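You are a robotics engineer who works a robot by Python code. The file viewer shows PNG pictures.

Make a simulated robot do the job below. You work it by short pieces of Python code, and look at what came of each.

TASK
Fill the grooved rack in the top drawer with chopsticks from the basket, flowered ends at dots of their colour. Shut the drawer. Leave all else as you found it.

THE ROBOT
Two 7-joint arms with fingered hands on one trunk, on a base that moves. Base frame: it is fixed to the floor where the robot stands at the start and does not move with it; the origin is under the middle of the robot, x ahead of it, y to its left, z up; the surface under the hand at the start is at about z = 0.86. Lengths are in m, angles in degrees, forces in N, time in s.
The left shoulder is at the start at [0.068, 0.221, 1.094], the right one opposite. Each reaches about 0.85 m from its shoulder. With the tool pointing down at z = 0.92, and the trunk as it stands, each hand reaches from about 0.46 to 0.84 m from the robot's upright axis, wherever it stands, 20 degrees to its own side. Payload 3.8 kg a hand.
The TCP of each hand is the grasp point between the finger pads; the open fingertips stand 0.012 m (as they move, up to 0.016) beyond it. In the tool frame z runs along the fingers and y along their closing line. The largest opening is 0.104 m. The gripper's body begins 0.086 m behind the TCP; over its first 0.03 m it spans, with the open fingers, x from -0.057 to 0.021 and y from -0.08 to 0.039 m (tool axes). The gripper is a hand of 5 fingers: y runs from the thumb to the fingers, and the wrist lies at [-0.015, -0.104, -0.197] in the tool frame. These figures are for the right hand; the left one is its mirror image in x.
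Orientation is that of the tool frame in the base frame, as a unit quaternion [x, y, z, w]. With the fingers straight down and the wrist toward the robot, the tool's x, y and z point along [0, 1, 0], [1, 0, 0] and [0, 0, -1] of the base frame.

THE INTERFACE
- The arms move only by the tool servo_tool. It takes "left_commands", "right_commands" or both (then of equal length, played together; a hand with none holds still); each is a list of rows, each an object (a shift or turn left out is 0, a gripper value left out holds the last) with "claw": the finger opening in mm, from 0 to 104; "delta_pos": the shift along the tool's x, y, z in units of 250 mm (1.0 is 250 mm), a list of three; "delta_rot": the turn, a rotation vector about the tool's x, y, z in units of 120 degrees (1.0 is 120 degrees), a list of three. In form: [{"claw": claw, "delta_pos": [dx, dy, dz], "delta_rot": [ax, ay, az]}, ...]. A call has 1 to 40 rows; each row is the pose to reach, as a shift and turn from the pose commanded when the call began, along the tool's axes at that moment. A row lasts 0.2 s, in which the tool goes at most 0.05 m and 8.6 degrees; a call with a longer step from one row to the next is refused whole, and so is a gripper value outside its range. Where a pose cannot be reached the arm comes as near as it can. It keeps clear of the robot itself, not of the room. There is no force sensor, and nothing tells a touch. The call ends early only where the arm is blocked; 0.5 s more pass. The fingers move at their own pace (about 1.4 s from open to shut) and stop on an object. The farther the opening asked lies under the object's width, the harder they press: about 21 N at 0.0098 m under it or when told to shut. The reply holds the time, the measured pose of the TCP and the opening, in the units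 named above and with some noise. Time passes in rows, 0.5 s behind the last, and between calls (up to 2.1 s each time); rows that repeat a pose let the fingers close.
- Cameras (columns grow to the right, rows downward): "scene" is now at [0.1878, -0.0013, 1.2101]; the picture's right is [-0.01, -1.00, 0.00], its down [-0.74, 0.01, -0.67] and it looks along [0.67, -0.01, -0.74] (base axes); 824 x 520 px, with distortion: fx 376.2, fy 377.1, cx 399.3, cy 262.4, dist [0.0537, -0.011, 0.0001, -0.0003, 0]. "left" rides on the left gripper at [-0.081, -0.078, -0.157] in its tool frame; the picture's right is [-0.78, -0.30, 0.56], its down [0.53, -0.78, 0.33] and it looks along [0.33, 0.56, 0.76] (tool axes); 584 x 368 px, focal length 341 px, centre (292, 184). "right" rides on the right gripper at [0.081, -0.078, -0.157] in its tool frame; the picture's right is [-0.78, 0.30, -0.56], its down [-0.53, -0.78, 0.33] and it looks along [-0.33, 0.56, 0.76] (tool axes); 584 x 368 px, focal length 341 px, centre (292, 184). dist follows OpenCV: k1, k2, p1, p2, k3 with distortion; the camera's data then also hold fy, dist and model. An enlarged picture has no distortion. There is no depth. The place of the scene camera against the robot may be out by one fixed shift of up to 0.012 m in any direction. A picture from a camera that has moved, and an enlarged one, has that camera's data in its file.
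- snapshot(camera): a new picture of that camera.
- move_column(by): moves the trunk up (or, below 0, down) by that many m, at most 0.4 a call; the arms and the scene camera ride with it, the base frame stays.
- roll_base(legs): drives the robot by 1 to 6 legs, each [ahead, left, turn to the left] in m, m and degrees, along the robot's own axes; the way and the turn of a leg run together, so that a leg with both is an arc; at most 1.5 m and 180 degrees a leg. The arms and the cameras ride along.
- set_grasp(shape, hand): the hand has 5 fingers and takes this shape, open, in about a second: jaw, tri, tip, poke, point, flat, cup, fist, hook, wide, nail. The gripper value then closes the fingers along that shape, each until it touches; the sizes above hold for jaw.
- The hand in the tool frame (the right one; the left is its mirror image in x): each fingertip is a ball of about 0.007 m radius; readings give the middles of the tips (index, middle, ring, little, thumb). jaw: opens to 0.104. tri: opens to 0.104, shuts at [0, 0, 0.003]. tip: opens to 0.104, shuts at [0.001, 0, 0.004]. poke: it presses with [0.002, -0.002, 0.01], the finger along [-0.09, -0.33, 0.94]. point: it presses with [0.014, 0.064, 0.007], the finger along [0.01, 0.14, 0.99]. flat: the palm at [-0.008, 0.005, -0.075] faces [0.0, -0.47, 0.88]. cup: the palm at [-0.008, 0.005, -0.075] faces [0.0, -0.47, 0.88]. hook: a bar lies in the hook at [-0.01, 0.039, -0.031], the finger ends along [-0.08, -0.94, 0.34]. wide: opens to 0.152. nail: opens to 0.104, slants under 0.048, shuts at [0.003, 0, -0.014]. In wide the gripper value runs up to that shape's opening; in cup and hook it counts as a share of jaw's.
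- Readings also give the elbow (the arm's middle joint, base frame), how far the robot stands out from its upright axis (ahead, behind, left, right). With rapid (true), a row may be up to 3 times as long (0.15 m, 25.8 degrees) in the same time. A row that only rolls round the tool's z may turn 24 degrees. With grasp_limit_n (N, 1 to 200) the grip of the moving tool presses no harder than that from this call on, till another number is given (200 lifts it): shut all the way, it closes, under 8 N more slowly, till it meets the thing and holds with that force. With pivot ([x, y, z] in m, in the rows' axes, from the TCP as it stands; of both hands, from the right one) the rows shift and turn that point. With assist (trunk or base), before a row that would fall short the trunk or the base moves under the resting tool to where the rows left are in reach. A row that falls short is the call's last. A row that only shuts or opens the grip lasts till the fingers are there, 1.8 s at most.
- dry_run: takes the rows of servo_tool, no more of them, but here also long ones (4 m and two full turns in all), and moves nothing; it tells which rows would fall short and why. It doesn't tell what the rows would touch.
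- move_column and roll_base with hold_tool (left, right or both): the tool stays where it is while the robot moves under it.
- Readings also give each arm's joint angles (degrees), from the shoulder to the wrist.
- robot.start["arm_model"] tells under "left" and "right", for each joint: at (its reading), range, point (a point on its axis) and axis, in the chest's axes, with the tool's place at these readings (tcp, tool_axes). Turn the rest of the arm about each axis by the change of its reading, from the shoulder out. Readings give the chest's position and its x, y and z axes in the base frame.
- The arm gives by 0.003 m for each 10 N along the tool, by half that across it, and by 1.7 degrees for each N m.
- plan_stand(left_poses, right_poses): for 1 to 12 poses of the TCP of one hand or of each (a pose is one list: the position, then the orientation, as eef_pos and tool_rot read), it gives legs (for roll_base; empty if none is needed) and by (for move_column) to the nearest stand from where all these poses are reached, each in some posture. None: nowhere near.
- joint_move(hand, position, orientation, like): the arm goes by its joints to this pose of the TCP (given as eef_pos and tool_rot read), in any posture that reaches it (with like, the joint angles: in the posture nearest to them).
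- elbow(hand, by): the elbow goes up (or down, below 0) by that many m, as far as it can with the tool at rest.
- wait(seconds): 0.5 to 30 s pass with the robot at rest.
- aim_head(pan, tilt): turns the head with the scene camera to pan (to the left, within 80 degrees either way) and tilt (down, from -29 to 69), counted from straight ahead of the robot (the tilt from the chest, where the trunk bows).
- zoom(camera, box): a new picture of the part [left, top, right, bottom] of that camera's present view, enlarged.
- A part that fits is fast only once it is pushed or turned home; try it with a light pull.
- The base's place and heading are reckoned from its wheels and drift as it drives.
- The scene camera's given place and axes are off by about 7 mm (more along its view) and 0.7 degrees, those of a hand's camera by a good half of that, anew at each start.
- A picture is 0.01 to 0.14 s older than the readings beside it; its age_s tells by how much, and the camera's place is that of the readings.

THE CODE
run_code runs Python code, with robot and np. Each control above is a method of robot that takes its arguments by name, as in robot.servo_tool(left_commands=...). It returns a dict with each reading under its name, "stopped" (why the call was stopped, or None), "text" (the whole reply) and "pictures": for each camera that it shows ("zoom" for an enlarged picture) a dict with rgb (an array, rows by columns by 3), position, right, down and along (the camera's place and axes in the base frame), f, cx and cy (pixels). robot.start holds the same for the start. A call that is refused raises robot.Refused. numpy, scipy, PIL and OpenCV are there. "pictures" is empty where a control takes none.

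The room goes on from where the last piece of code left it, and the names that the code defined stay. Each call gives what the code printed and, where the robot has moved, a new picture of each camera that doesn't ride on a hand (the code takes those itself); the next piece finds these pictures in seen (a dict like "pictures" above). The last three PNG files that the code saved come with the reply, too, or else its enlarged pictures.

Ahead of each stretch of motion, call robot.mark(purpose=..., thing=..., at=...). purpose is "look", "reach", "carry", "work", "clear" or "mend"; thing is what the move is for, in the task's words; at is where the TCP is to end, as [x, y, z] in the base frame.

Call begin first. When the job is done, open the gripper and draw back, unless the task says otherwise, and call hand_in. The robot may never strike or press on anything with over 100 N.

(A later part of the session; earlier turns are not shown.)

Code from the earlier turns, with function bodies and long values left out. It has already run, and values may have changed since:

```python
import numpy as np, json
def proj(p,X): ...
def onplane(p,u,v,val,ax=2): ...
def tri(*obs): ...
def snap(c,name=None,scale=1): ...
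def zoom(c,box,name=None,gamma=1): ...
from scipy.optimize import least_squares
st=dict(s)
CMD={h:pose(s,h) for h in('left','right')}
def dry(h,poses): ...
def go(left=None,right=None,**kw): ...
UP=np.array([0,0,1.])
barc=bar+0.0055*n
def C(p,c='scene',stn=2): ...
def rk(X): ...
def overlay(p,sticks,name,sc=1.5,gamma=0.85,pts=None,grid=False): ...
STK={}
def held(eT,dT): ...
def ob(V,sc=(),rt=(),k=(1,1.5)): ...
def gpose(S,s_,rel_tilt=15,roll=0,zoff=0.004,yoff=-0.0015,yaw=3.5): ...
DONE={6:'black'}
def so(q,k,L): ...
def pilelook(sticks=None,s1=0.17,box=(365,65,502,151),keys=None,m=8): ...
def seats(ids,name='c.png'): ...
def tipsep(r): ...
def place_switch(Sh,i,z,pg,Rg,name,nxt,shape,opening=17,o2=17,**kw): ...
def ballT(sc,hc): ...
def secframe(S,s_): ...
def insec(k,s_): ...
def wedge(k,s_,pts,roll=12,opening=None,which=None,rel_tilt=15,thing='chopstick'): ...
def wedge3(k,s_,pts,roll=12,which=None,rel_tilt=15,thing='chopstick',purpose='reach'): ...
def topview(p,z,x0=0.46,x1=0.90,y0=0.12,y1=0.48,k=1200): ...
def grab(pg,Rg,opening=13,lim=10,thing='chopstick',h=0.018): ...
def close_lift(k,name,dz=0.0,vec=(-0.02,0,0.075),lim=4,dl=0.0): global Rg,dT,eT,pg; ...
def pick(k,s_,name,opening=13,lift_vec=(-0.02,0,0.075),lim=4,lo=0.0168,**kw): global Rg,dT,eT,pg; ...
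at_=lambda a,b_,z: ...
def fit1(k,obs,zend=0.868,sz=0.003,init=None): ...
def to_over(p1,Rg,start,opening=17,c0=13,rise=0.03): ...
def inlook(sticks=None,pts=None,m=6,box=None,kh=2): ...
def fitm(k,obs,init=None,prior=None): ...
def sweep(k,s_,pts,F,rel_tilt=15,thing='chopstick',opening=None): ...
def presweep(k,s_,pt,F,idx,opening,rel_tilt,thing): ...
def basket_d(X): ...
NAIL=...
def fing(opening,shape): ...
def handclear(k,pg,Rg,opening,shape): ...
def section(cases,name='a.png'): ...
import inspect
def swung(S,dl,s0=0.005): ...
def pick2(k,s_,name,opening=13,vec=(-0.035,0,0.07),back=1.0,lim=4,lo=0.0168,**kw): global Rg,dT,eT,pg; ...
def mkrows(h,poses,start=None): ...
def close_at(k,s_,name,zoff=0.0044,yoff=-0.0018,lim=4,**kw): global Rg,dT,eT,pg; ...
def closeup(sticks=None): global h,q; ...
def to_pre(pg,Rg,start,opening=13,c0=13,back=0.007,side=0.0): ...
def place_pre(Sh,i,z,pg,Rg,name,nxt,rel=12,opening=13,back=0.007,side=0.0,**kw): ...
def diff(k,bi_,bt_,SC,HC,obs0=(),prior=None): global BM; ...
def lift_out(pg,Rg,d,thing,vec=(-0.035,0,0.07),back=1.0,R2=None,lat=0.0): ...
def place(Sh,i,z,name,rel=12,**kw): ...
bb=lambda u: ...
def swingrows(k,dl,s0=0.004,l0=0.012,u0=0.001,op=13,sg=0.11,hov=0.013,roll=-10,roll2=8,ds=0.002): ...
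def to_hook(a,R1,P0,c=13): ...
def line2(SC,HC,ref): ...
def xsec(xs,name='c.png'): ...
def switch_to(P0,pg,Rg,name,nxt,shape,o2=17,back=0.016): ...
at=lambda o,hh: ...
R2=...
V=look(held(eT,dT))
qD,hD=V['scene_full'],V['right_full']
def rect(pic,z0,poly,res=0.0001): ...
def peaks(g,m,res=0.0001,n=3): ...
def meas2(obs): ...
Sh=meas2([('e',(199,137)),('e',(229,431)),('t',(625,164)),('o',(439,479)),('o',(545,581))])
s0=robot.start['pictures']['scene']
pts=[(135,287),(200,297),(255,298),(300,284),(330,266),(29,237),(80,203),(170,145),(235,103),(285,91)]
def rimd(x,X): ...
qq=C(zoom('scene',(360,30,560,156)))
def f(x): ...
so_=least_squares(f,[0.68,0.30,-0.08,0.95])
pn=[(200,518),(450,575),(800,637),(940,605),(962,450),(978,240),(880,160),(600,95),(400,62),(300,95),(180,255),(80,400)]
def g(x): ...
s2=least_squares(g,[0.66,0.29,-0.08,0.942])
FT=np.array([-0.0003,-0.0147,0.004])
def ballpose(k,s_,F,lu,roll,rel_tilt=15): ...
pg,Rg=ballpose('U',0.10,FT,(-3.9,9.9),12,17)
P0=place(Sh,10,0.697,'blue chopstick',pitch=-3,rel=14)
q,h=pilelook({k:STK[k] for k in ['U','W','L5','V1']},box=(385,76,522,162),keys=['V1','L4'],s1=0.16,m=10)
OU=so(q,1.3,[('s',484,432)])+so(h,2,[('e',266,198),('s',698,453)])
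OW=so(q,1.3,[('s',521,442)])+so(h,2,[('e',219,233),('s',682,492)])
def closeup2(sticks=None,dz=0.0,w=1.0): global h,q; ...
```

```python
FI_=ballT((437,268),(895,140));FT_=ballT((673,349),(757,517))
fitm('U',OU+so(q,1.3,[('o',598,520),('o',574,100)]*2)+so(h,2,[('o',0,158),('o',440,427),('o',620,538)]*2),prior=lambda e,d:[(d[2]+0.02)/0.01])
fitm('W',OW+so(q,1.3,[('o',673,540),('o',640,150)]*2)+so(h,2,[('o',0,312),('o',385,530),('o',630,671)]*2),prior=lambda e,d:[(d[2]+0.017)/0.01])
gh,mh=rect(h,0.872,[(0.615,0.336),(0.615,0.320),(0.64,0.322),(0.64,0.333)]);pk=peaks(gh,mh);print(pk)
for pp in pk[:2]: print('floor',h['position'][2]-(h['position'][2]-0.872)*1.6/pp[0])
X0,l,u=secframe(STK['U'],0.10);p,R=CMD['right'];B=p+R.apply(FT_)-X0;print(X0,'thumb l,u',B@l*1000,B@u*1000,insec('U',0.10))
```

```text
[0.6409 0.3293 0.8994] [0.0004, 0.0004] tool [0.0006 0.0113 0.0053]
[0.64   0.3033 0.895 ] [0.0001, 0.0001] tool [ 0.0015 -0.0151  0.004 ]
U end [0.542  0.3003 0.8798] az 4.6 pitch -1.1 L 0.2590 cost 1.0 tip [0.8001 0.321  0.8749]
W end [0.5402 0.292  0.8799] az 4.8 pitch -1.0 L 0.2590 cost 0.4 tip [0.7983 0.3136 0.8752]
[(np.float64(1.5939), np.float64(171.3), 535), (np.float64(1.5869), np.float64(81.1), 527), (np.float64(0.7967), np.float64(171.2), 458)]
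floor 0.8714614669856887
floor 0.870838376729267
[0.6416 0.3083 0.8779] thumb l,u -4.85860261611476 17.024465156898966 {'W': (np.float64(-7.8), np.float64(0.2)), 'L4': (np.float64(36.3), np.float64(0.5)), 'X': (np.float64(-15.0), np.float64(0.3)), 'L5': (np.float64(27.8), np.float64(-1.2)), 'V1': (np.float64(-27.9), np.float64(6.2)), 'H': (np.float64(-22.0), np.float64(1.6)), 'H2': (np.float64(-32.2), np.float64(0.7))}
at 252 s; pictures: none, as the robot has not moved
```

```python
def bpath(k,s_,F,pts,rel_tilt=17,opening=None,thing='chopstick',purpose='reach',go_=True):
    P=[(*ballpose(k,s_,F,pt[:2],pt[2],rel_tilt),pt[3] if len(pt)>3 else opening) for pt in pts]
    t=dry('right',P).split('\n')[0];assert t.startswith('every'),t
    robot.mark(purpose=purpose,thing=thing,at=[float(v) for v in P[-1][0]])
    r=go(right=P);print(r['right_fingertips'][0],r['right_fingertips'][4]);return r
print(st['right_fingertips'][0],st['right_fingertips'][4])
r=bpath('U',0.10,FT_,[(-3.4,12,12),(-3.2,9.8,12),(-4.5,9.6,12),(-7.5,9.3,12),(-11.5,8.2,12)],thing='blue chopstick: part it from its neighbours')
closeup2({k:STK[k] for k in['U','W','L5']},dz=-0.005)
qq=C(zoom('scene',(385,76,522,162)));overlay(qq,{k:STK[k] for k in['U','W','L5','V1','Q','R','Z']},'c.png',1.3)
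```

```text
[-0.0001, 0.013, 0.0036] [0.0002, -0.0146, 0.0026]
right at [0.6426 0.3125 0.894 ] err [-0.0003  0.0018  0.0006] rot err [0.15 0.05 0.03] gap 0.0115 q [91.3, 57.9, -77.4, 59.7, 123.5, -55.7, -75.1] elbow [0.3141, 0.0226, 1.0632]
t 253.8 stopped None
[-0.0001, 0.013, 0.0036] [0.0006, -0.0107, 0.0015]
at 255 s; pictures: scene, a.png, b.png, c.png
```

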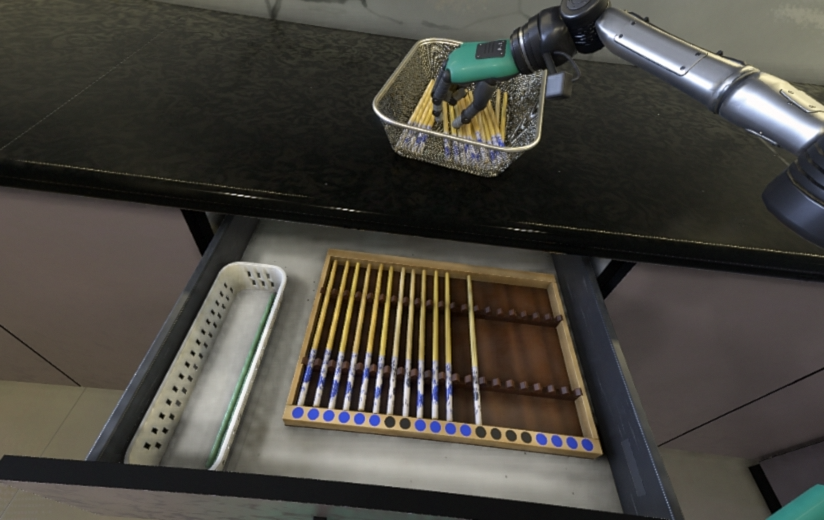

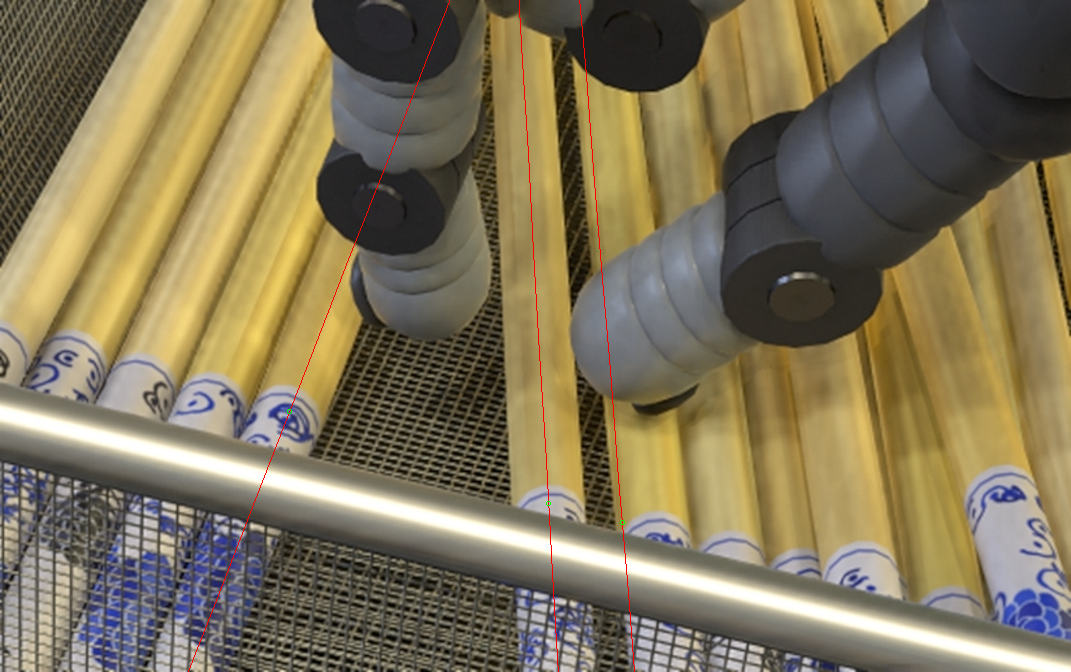

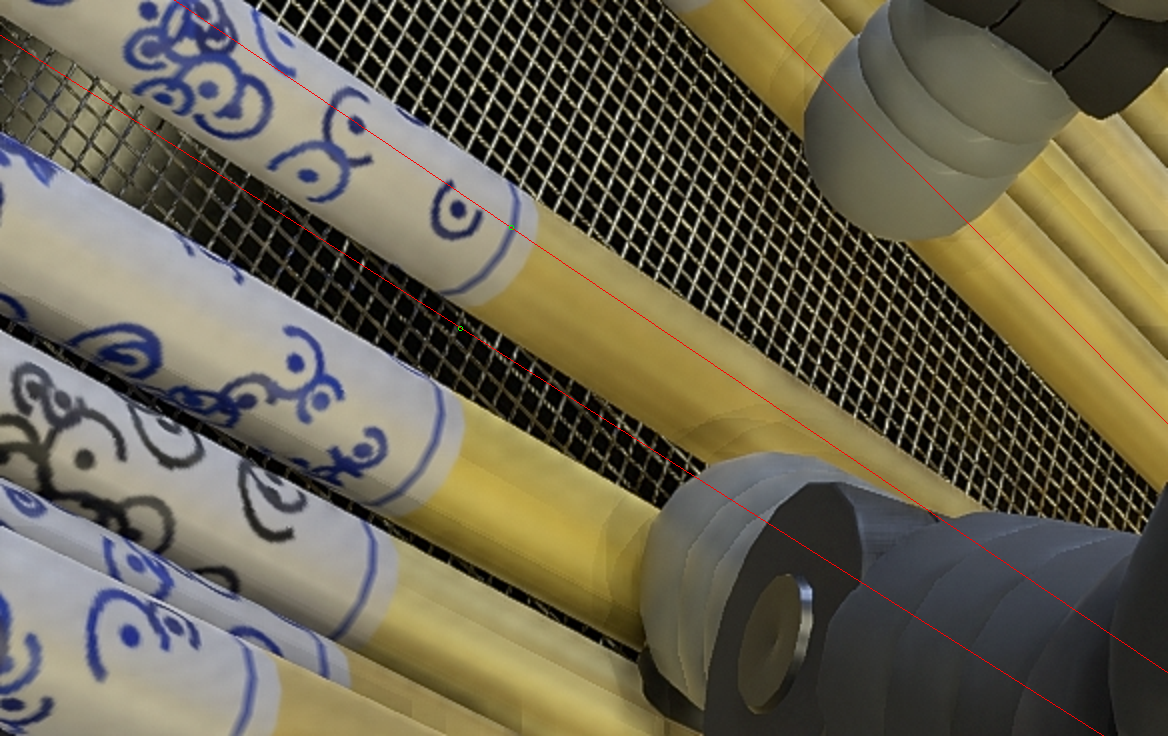

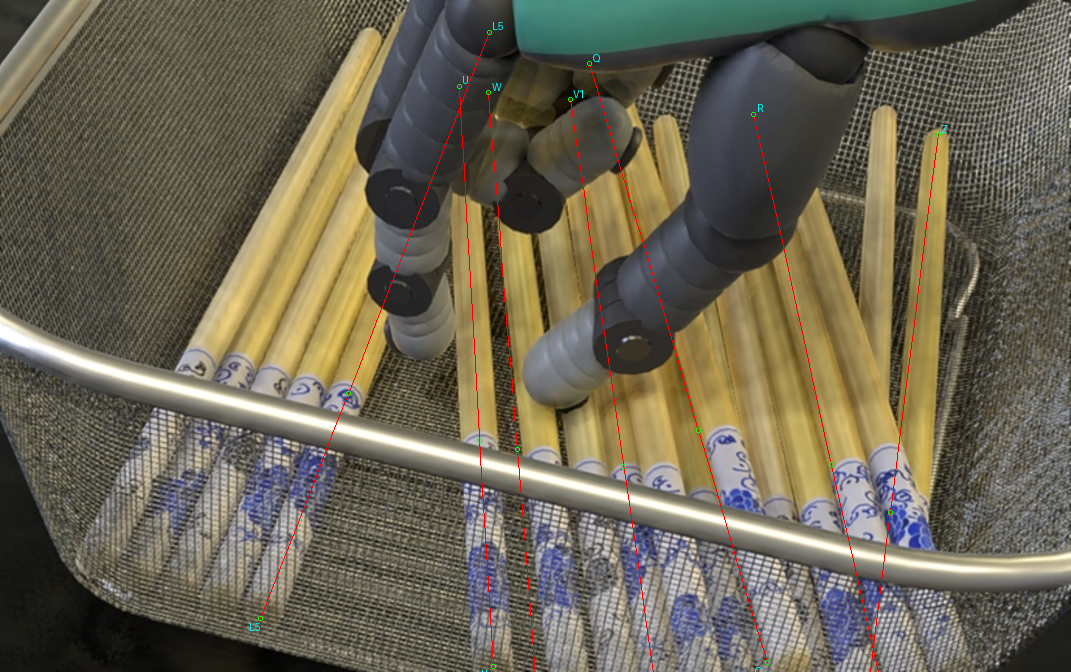

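```python
r=bpath('U',0.10,FT_,[(-15,8.7,12),(-19,8.8,12),(-21,10,12),(-19,13.5,11),(-12,13.5,10),(-8,13,10)],thing='blue chopstick: part it from its neighbours')
closeup2({k:STK[k] for k in['U','W','L5']},dz=-0.008)
qq=C(zoom('scene',(385,76,522,162)));overlay(qq,{k:STK[k] for k in['U','W','L5','V1','Q','R','Z']},'c.png',1.3)
```

```text
right at [0.6419 0.3166 0.8972] err [-0.0008  0.0021 -0.0005] rot err [ 0.05 -0.02  0.04] gap 0.011 q [92.5, 57.4, -77.9, 60.4, 120.5, -56.3, -72.7] elbow [0.3156, 0.026, 1.0669]
t 256.8 stopped None
[-0.0001, 0.013, 0.0036] [0.0001, -0.0142, 0.0024]
at 257 s; pictures: scene, a.png, b.png, c.png
```

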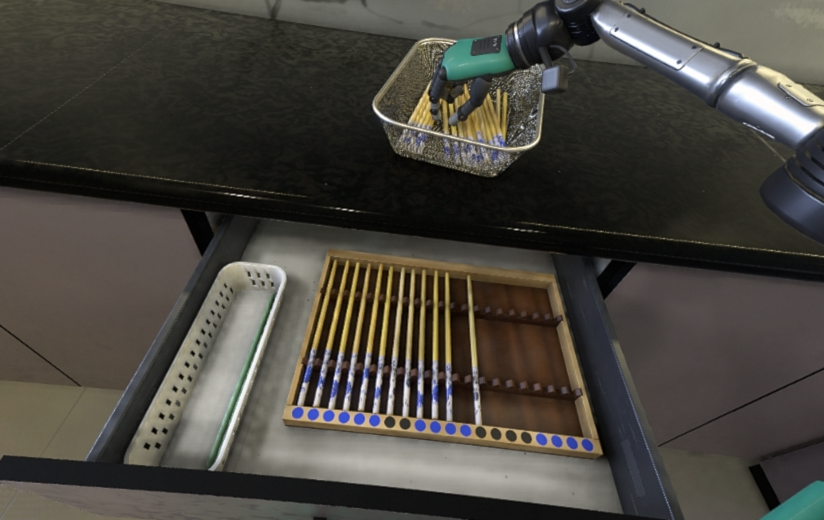

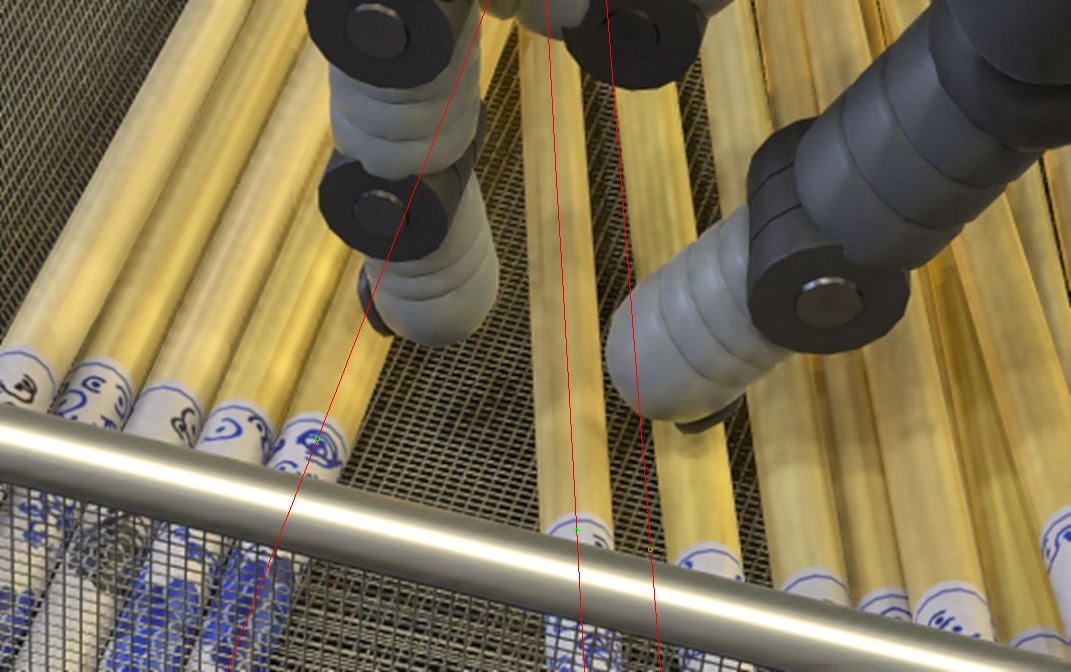

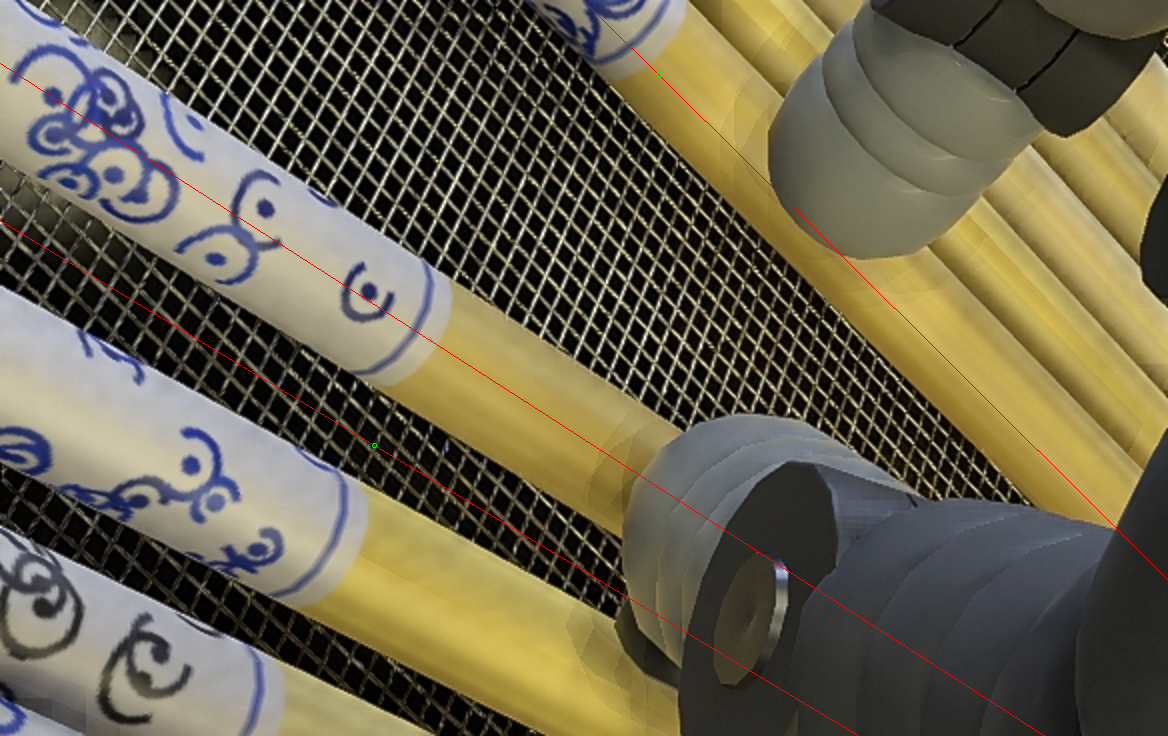

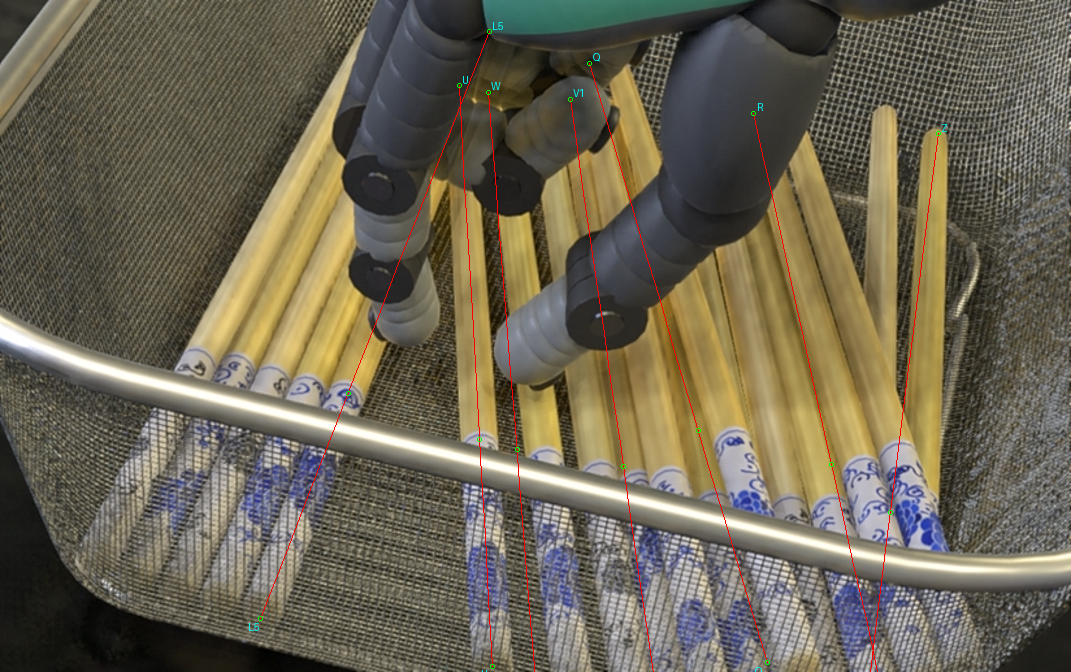

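```python
r=bpath('U',0.10,FT_,[(-6.6,10.5,5),(-6.6,8.6,2),(-8.5,8,2),(-11.5,6.5,2),(-15,5.5,2),(-12.5,5,0),(-10.8,4,-2)],rel_tilt=19,thing='blue chopstick: part it from its neighbours')
closeup2({k:STK[k] for k in['U','L5']},dz=-0.003)
qq=C(zoom('scene',(385,76,522,162)));overlay(qq,{k:STK[k] for k in['U','W','L5','V1','Q','R','Z']},'c.png',1.3)
```

```text
right at [0.6414 0.3135 0.8864] err [-0.001   0.0007  0.0007] rot err [-0.21  0.1   0.04] gap 0.01 q [97.0, 54.8, -83.1, 62.2, 107.5, -58.4, -65.4] elbow [0.3193, 0.0358, 1.0796]
t 258.6 stopped None
[-0.0001, 0.013, 0.0036] [0.0001, -0.0142, 0.0024]
at 260 s; pictures: scene, a.png, b.png, c.png
```

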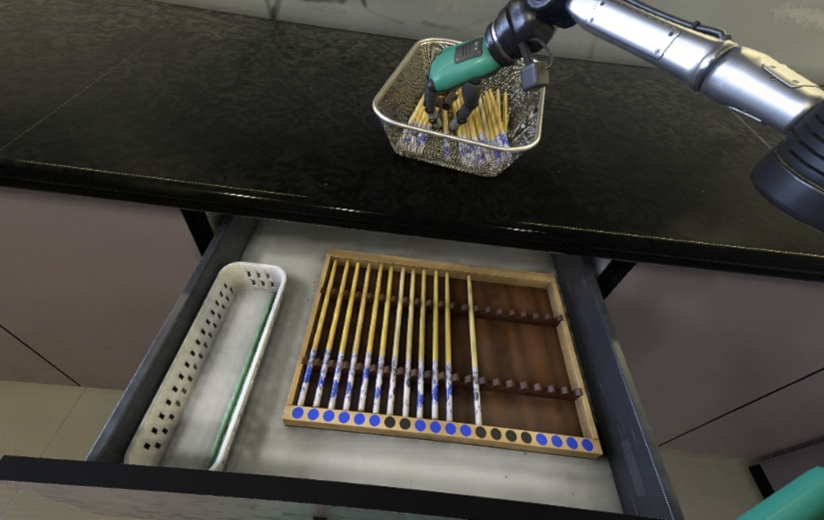

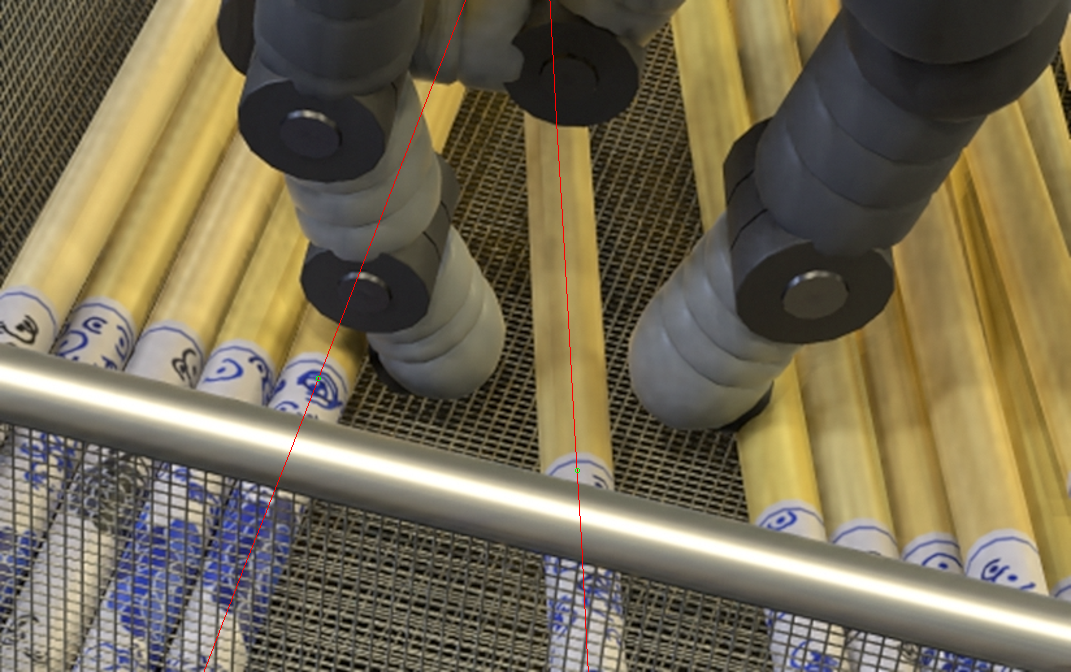

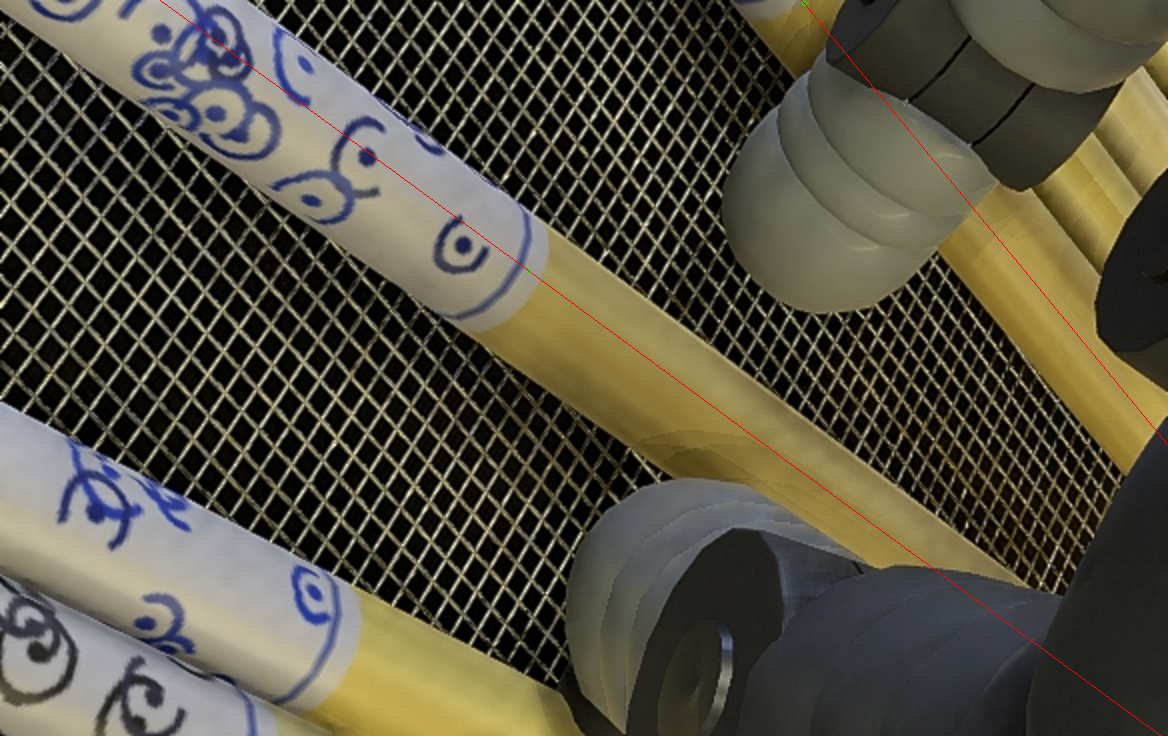

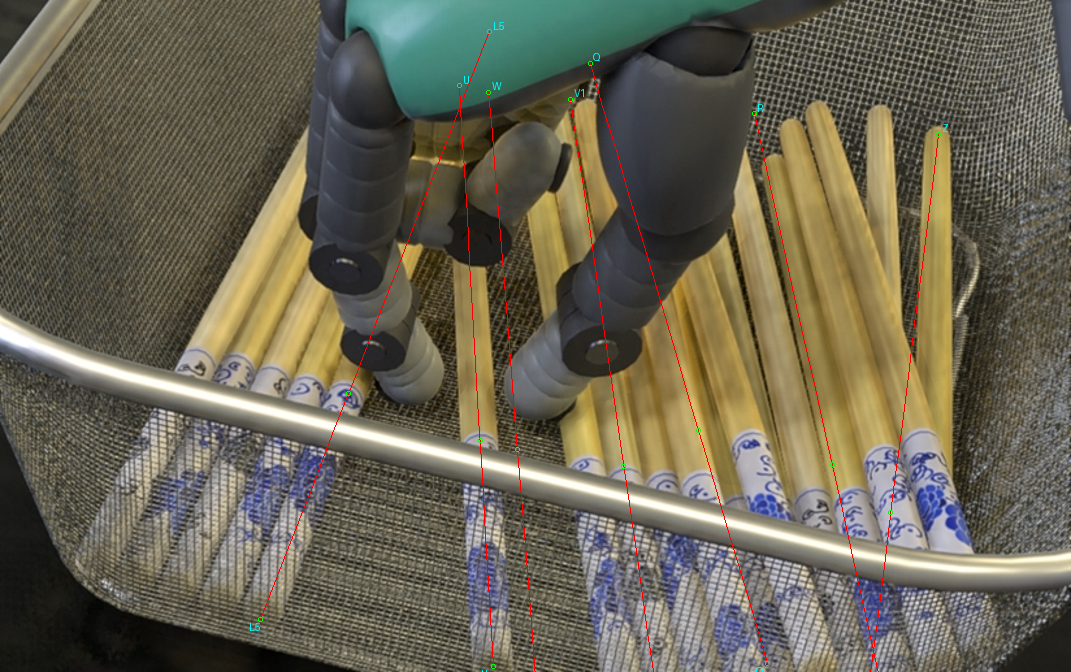

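```python
diff('U',((440,337),(833,203)),((696,363),(683,596)),[(575,455),(558,130)],[(550,305),(300,128),(900,559)],so(h,2,[('s',520,287)]),prior=lambda e,d:[(d[2]+0.02)/0.004,(e[0]-0.542)/0.001])
gh,mh=rect(h,0.872,[(0.612,0.302),(0.612,0.290),(0.635,0.292),(0.635,0.302)]);pk=peaks(gh,mh)
for pp in pk[:2]: print('floor',h['position'][2]-(h['position'][2]-0.872)*1.6/pp[0])
X0,l,u=secframe(STK['U'],0.10);p,R=CMD['right'];B=p+R.apply(BM)-X0;print(X0,'mid l,u',B@l*1000,B@u*1000)
```

```text
[0.6452 0.3236 0.8808] [0.0, 0.0] tool [-0.0014  0.011   0.0052]
[0.6439 0.2957 0.8828] [0.0003, 0.0003] tool [-0.     -0.017   0.0036]
U end [0.5422 0.2999 0.8784] az 4.6 pitch -1.1 L 0.2590 cost 0.4 tip [0.8003 0.3207 0.8734]
in tool: dir [-0.9435  0.0619  0.3255] yaw 3.8 tilt 19.0 grip at 0.1008 nearest [ 0.0028 -0.0044  0.0089]
mid [-0.0007 -0.003   0.0044] stick-mid [ 0.0017 -0.0013  0.0051] 0.1027
floor 0.872008698064833
floor 0.872008698064833
[0.6419 0.3079 0.8765] mid l,u 1.520032863482104 5.358397405784455
at 260 s; pictures: none, as the robot has not moved
```

```python
S=STK['U'];pg,Rg=ballpose('U',0.104,BM,(0.5,0.9),-3.5,21)
robot.mark(purpose='reach',thing='blue chopstick',at=[float(v) for v in pg])
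r=go(right=[(pg+UP*0.0015,Rg,None),(pg,Rg,None),(pg,Rg,0)],grasp_limit_n=4);print('sep',round(tipsep(r),4),r['right_fingertips'][0],r['right_fingertips'][4])
eT=Rg.inv().apply(S['e']-pg);dT=Rg.inv().apply(S['d'])
closeup({'U':S})
```

```text
right at [0.6432 0.3131 0.8834] err [-0.0003  0.0012  0.0024] rot err [ 0.46 -0.26 -0.1 ] gap 0.0115 q [96.8, 55.8, -83.6, 64.7, 105.1, -56.2, -64.5] elbow [0.3187, 0.0328, 1.0787]
t 261.6 stopped None
sep 0.0194 [0.0007, 0.0091, 0.0031] [-0.0007, -0.0102, 0.002]
at 262 s; pictures: scene, a.png, b.png
```

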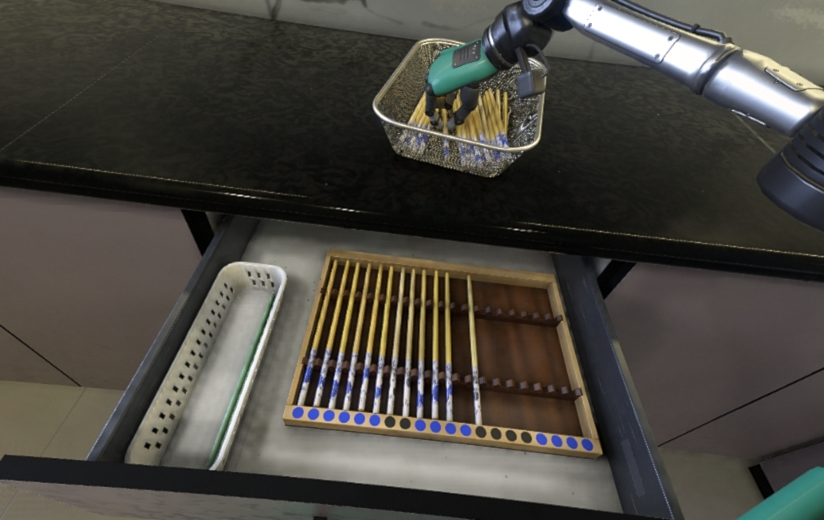

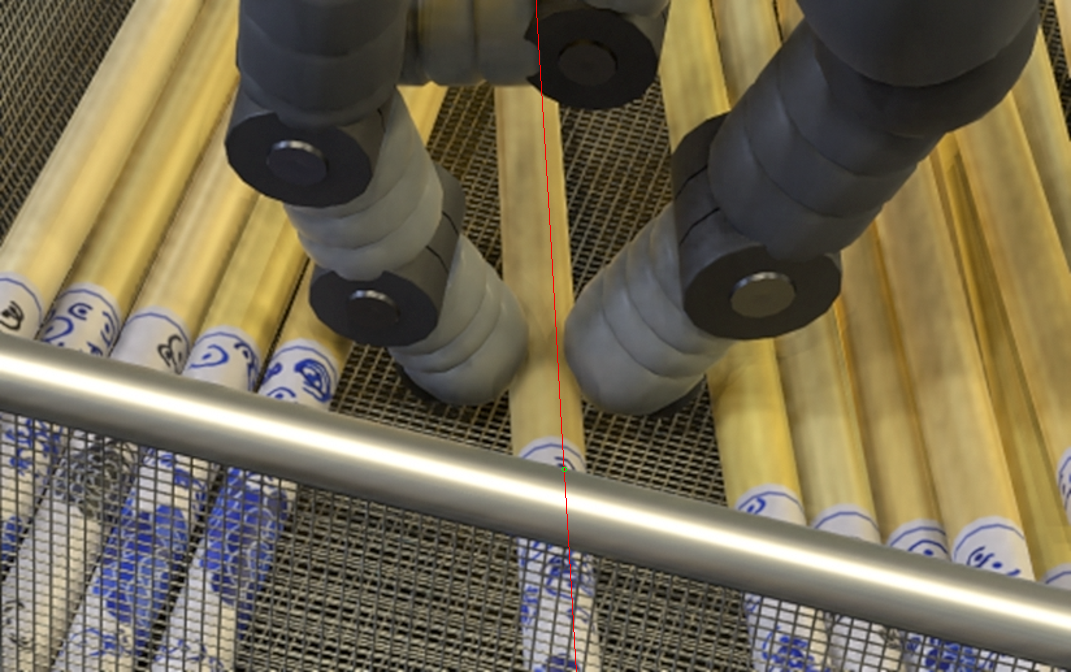

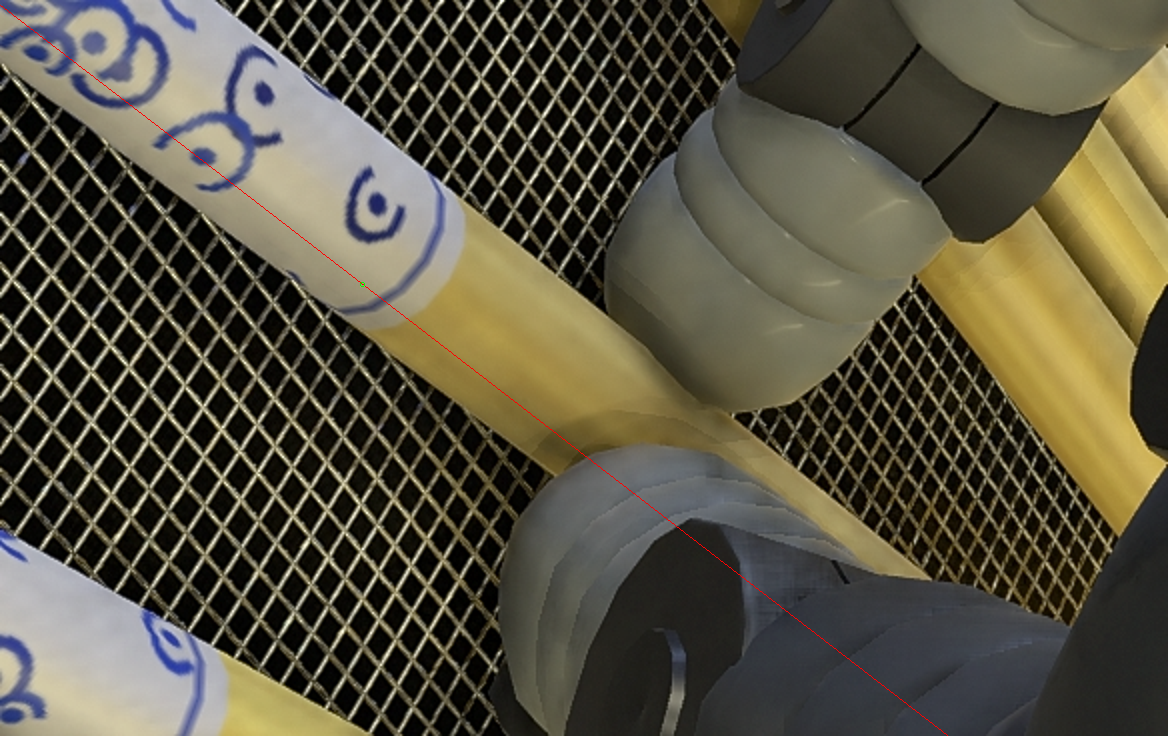

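```python
robot.mark(purpose='carry',thing='blue chopstick',at=[float(v) for v in pg+UP*0.025])
r=go(right=[(pg+UP*z,Rg,0) for z in(0.005,0.011,0.018,0.025)]);print('sep',round(tipsep(r),4),r['right_fingertips'][0],r['right_fingertips'][4])
closeup({'U':held(eT,dT)})
```

```text
right at [0.6435 0.3123 0.905 ] err [-0.      0.0004 -0.001 ] rot err [ 0.08 -0.15  0.06] gap 0.0032 q [99.1, 55.3, -84.2, 64.0, 105.3, -58.4, -64.0] elbow [0.3195, 0.0322, 1.0852]
t 262.9 stopped None
sep 0.0169 [0.0004, 0.0075, 0.0041] [0.0, -0.0093, 0.0025]
at 263 s; pictures: scene, a.png, b.png
```

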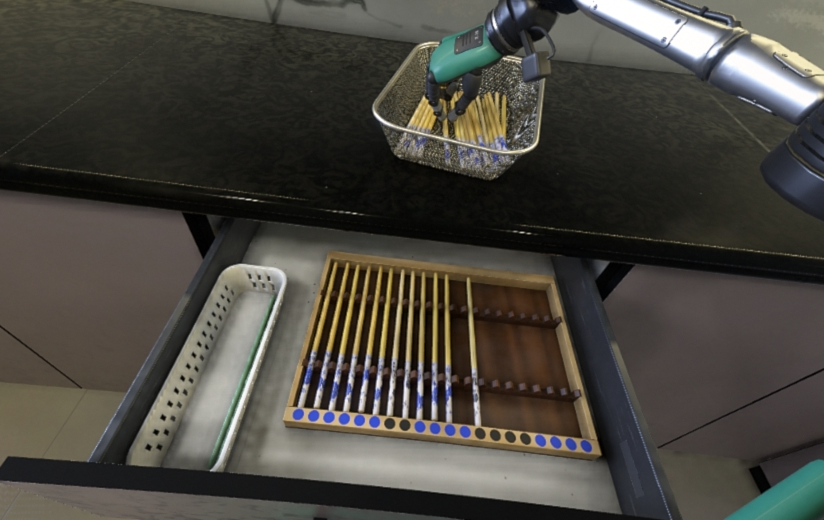

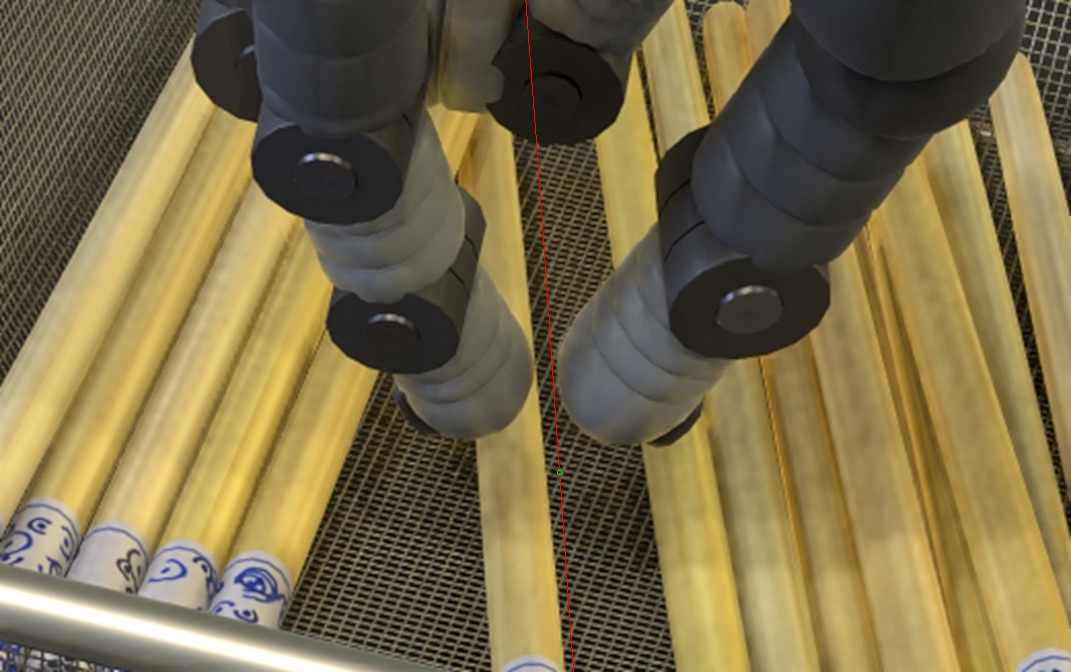

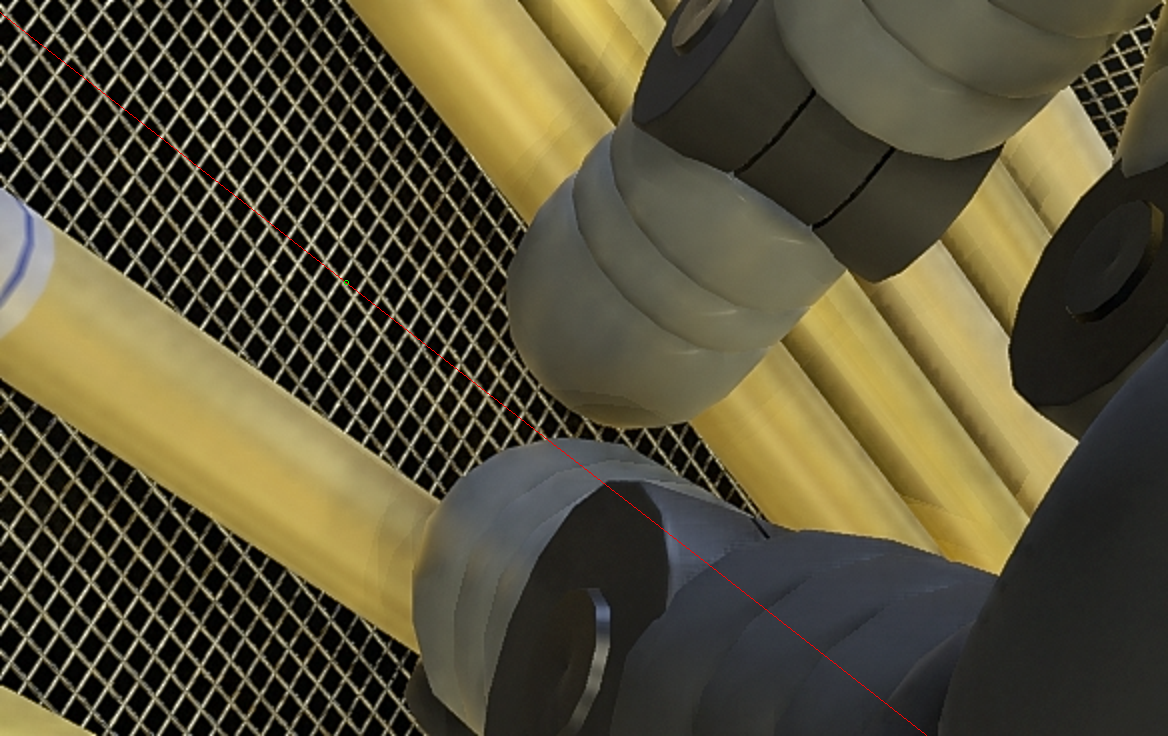

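```python
q,h=inlook({},pts=[[0.555,0.385,0.875],[0.53,0.20,0.885],[0.72,0.35,0.88],[0.72,0.22,0.88]],box=(385,80,522,166))
hf=C(snap('right'),'right');overlay(hf,{},'b.png',2)
```

```text
at 263 s; pictures: a.png, b.png
```

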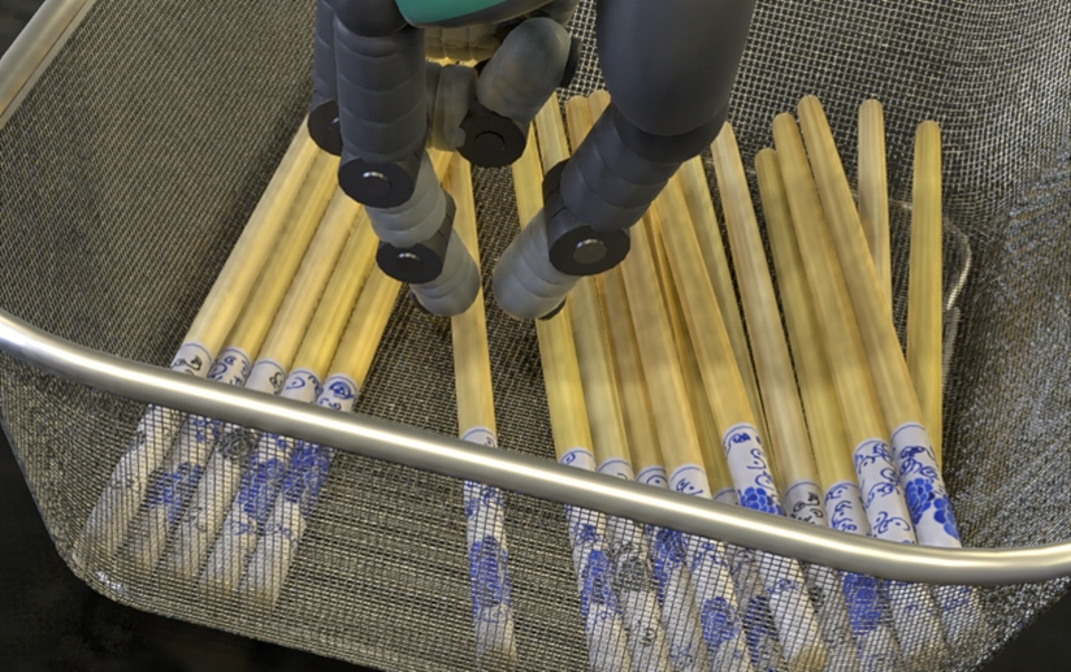

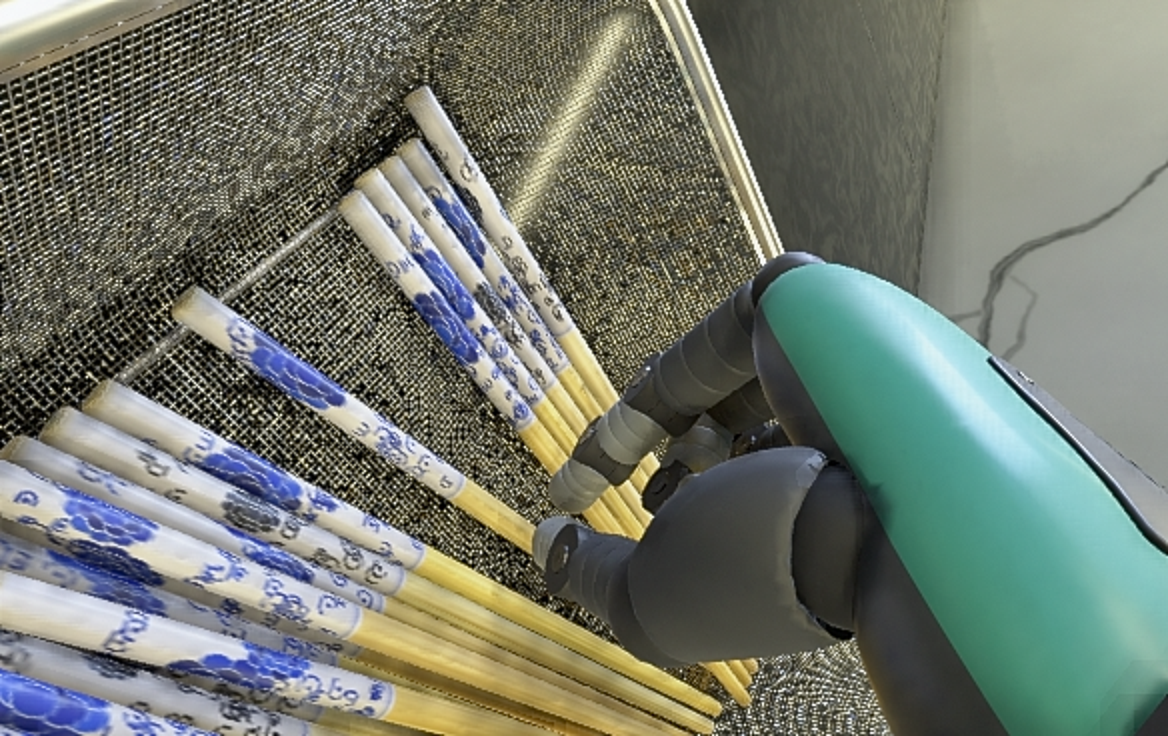

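```python
hc=V['right'];A=np.c_[hD['right'],hD['down'],hD['along']]
Bm=np.c_[[-0.78,0.30,-0.56],[-0.53,-0.78,0.33],[-0.33,0.56,0.76]]
pT=np.array([0.6704,0.3135,0.9853]);RT=R2
for nm,sc_,hc_ in(('thumb ball',(448,249),(503,360)),('thumb IP',(549,247),(473,442)),('index ball',(384,243),(516,298)),('index DIP',(322,243),(521,241)),('index PIP',(268,163),(573,170)),('middle DIP',(445,133),(587,330))):
    o=ob(V,[('e',*sc_)],[('e',*hc_)]);X,e=tri((o[0][0],o[0][2],o[0][3]),(o[1][0],o[1][2],o[1][3]));print(nm,np.round(RT.inv().apply(X-pT)*1000,1),e)
```

```text
thumb ball [  3.4 -10.2 -13.5] [0.0001, 0.0001]
thumb IP [  8.6 -34.5 -21. ] [0.0003, 0.0003]
index ball [  5.9   6.5 -14.3] [0.0002, 0.0002]
index DIP [ 10.3  22.4 -14.8] [0.0002, 0.0002]
index PIP [ 11.5  38.8 -33.2] [0.0001, 0.0001]
middle DIP [ -1.9  -4.  -38.6] [0.0005, 0.0005]
at 263 s; pictures: none, as the robot has not moved
```

```python
def mknail(op):
    t=np.clip((op-3.5)/13.5,0,2);hs=8.4+t*7.9
    I0=np.array([0.001,hs-2.0,-13.8+1.2*t]);I1=I0+[0,16,-0.5-3.0*t];I2=I0+[0,32-1.7*t,-19-6.5*t]
    T0=np.array([0.001,-hs-2.0,-13.6+0.3*t]);T1=T0+[0,-24.3+0.8*t,-7.5-1.0*t];T2=T1+[0,-10,-30]
    I0[0]=I1[0]=I2[0]=T0[0]=T1[0]=T2[0]=1.5
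    L=[(*I0,7),(*(I0+I1)/2,7),(*I1,7),(*(I1+I2)/2,7),(*I2,7.8),(*(I0+[0,-3.5,6.8]),1.2),(*(I0+[0,1,6.8]),1.4),(*T0,7.3),(*(T0*2+T1)/3,7.3),(*(T0+T1*2)/3,7.4),(*T1,8.5),(*(T1+T2)/2,8.5),(*T2,12),(*(T0+[0,4.5,7.2]),1.2),(*(T0+[0,-1,7.4]),1.3)]
    return np.r_[np.array(L)/1000,NAIL[12:]]
_fing=fing
def fing(opening,shape): return mknail(opening) if shape=='nail' else _fing(opening,shape)
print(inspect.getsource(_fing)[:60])
S=STK['U'];S['e']=S['e']+[0,0.001,0.0008]
r=bpath('U',0.105,BM,[(1,16,-2,12),(0.5,8,-2,12),(0,4,-2,12),(-2,3.5,-2,7),(-6,3.5,-2,7),(-10,3.5,-2,7),(-12,3.8,-2,7),(-11.5,10,-2,7),(-11,22,-2,7)],rel_tilt=20,thing='blue chopstick: make room round it',purpose='mend')
q,h=inlook({k:STK[k] for k in['U','L5']},pts=[[0.555,0.385,0.875],[0.53,0.20,0.885],[0.72,0.35,0.88],[0.72,0.22,0.88]],box=(385,80,522,166))
```

```text
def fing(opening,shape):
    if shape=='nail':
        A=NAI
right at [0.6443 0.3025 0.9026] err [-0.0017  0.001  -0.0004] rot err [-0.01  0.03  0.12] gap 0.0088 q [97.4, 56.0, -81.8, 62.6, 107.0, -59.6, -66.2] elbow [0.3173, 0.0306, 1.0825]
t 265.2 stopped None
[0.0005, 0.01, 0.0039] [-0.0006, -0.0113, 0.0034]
at 265 s; pictures: scene, a.png, b.png
```

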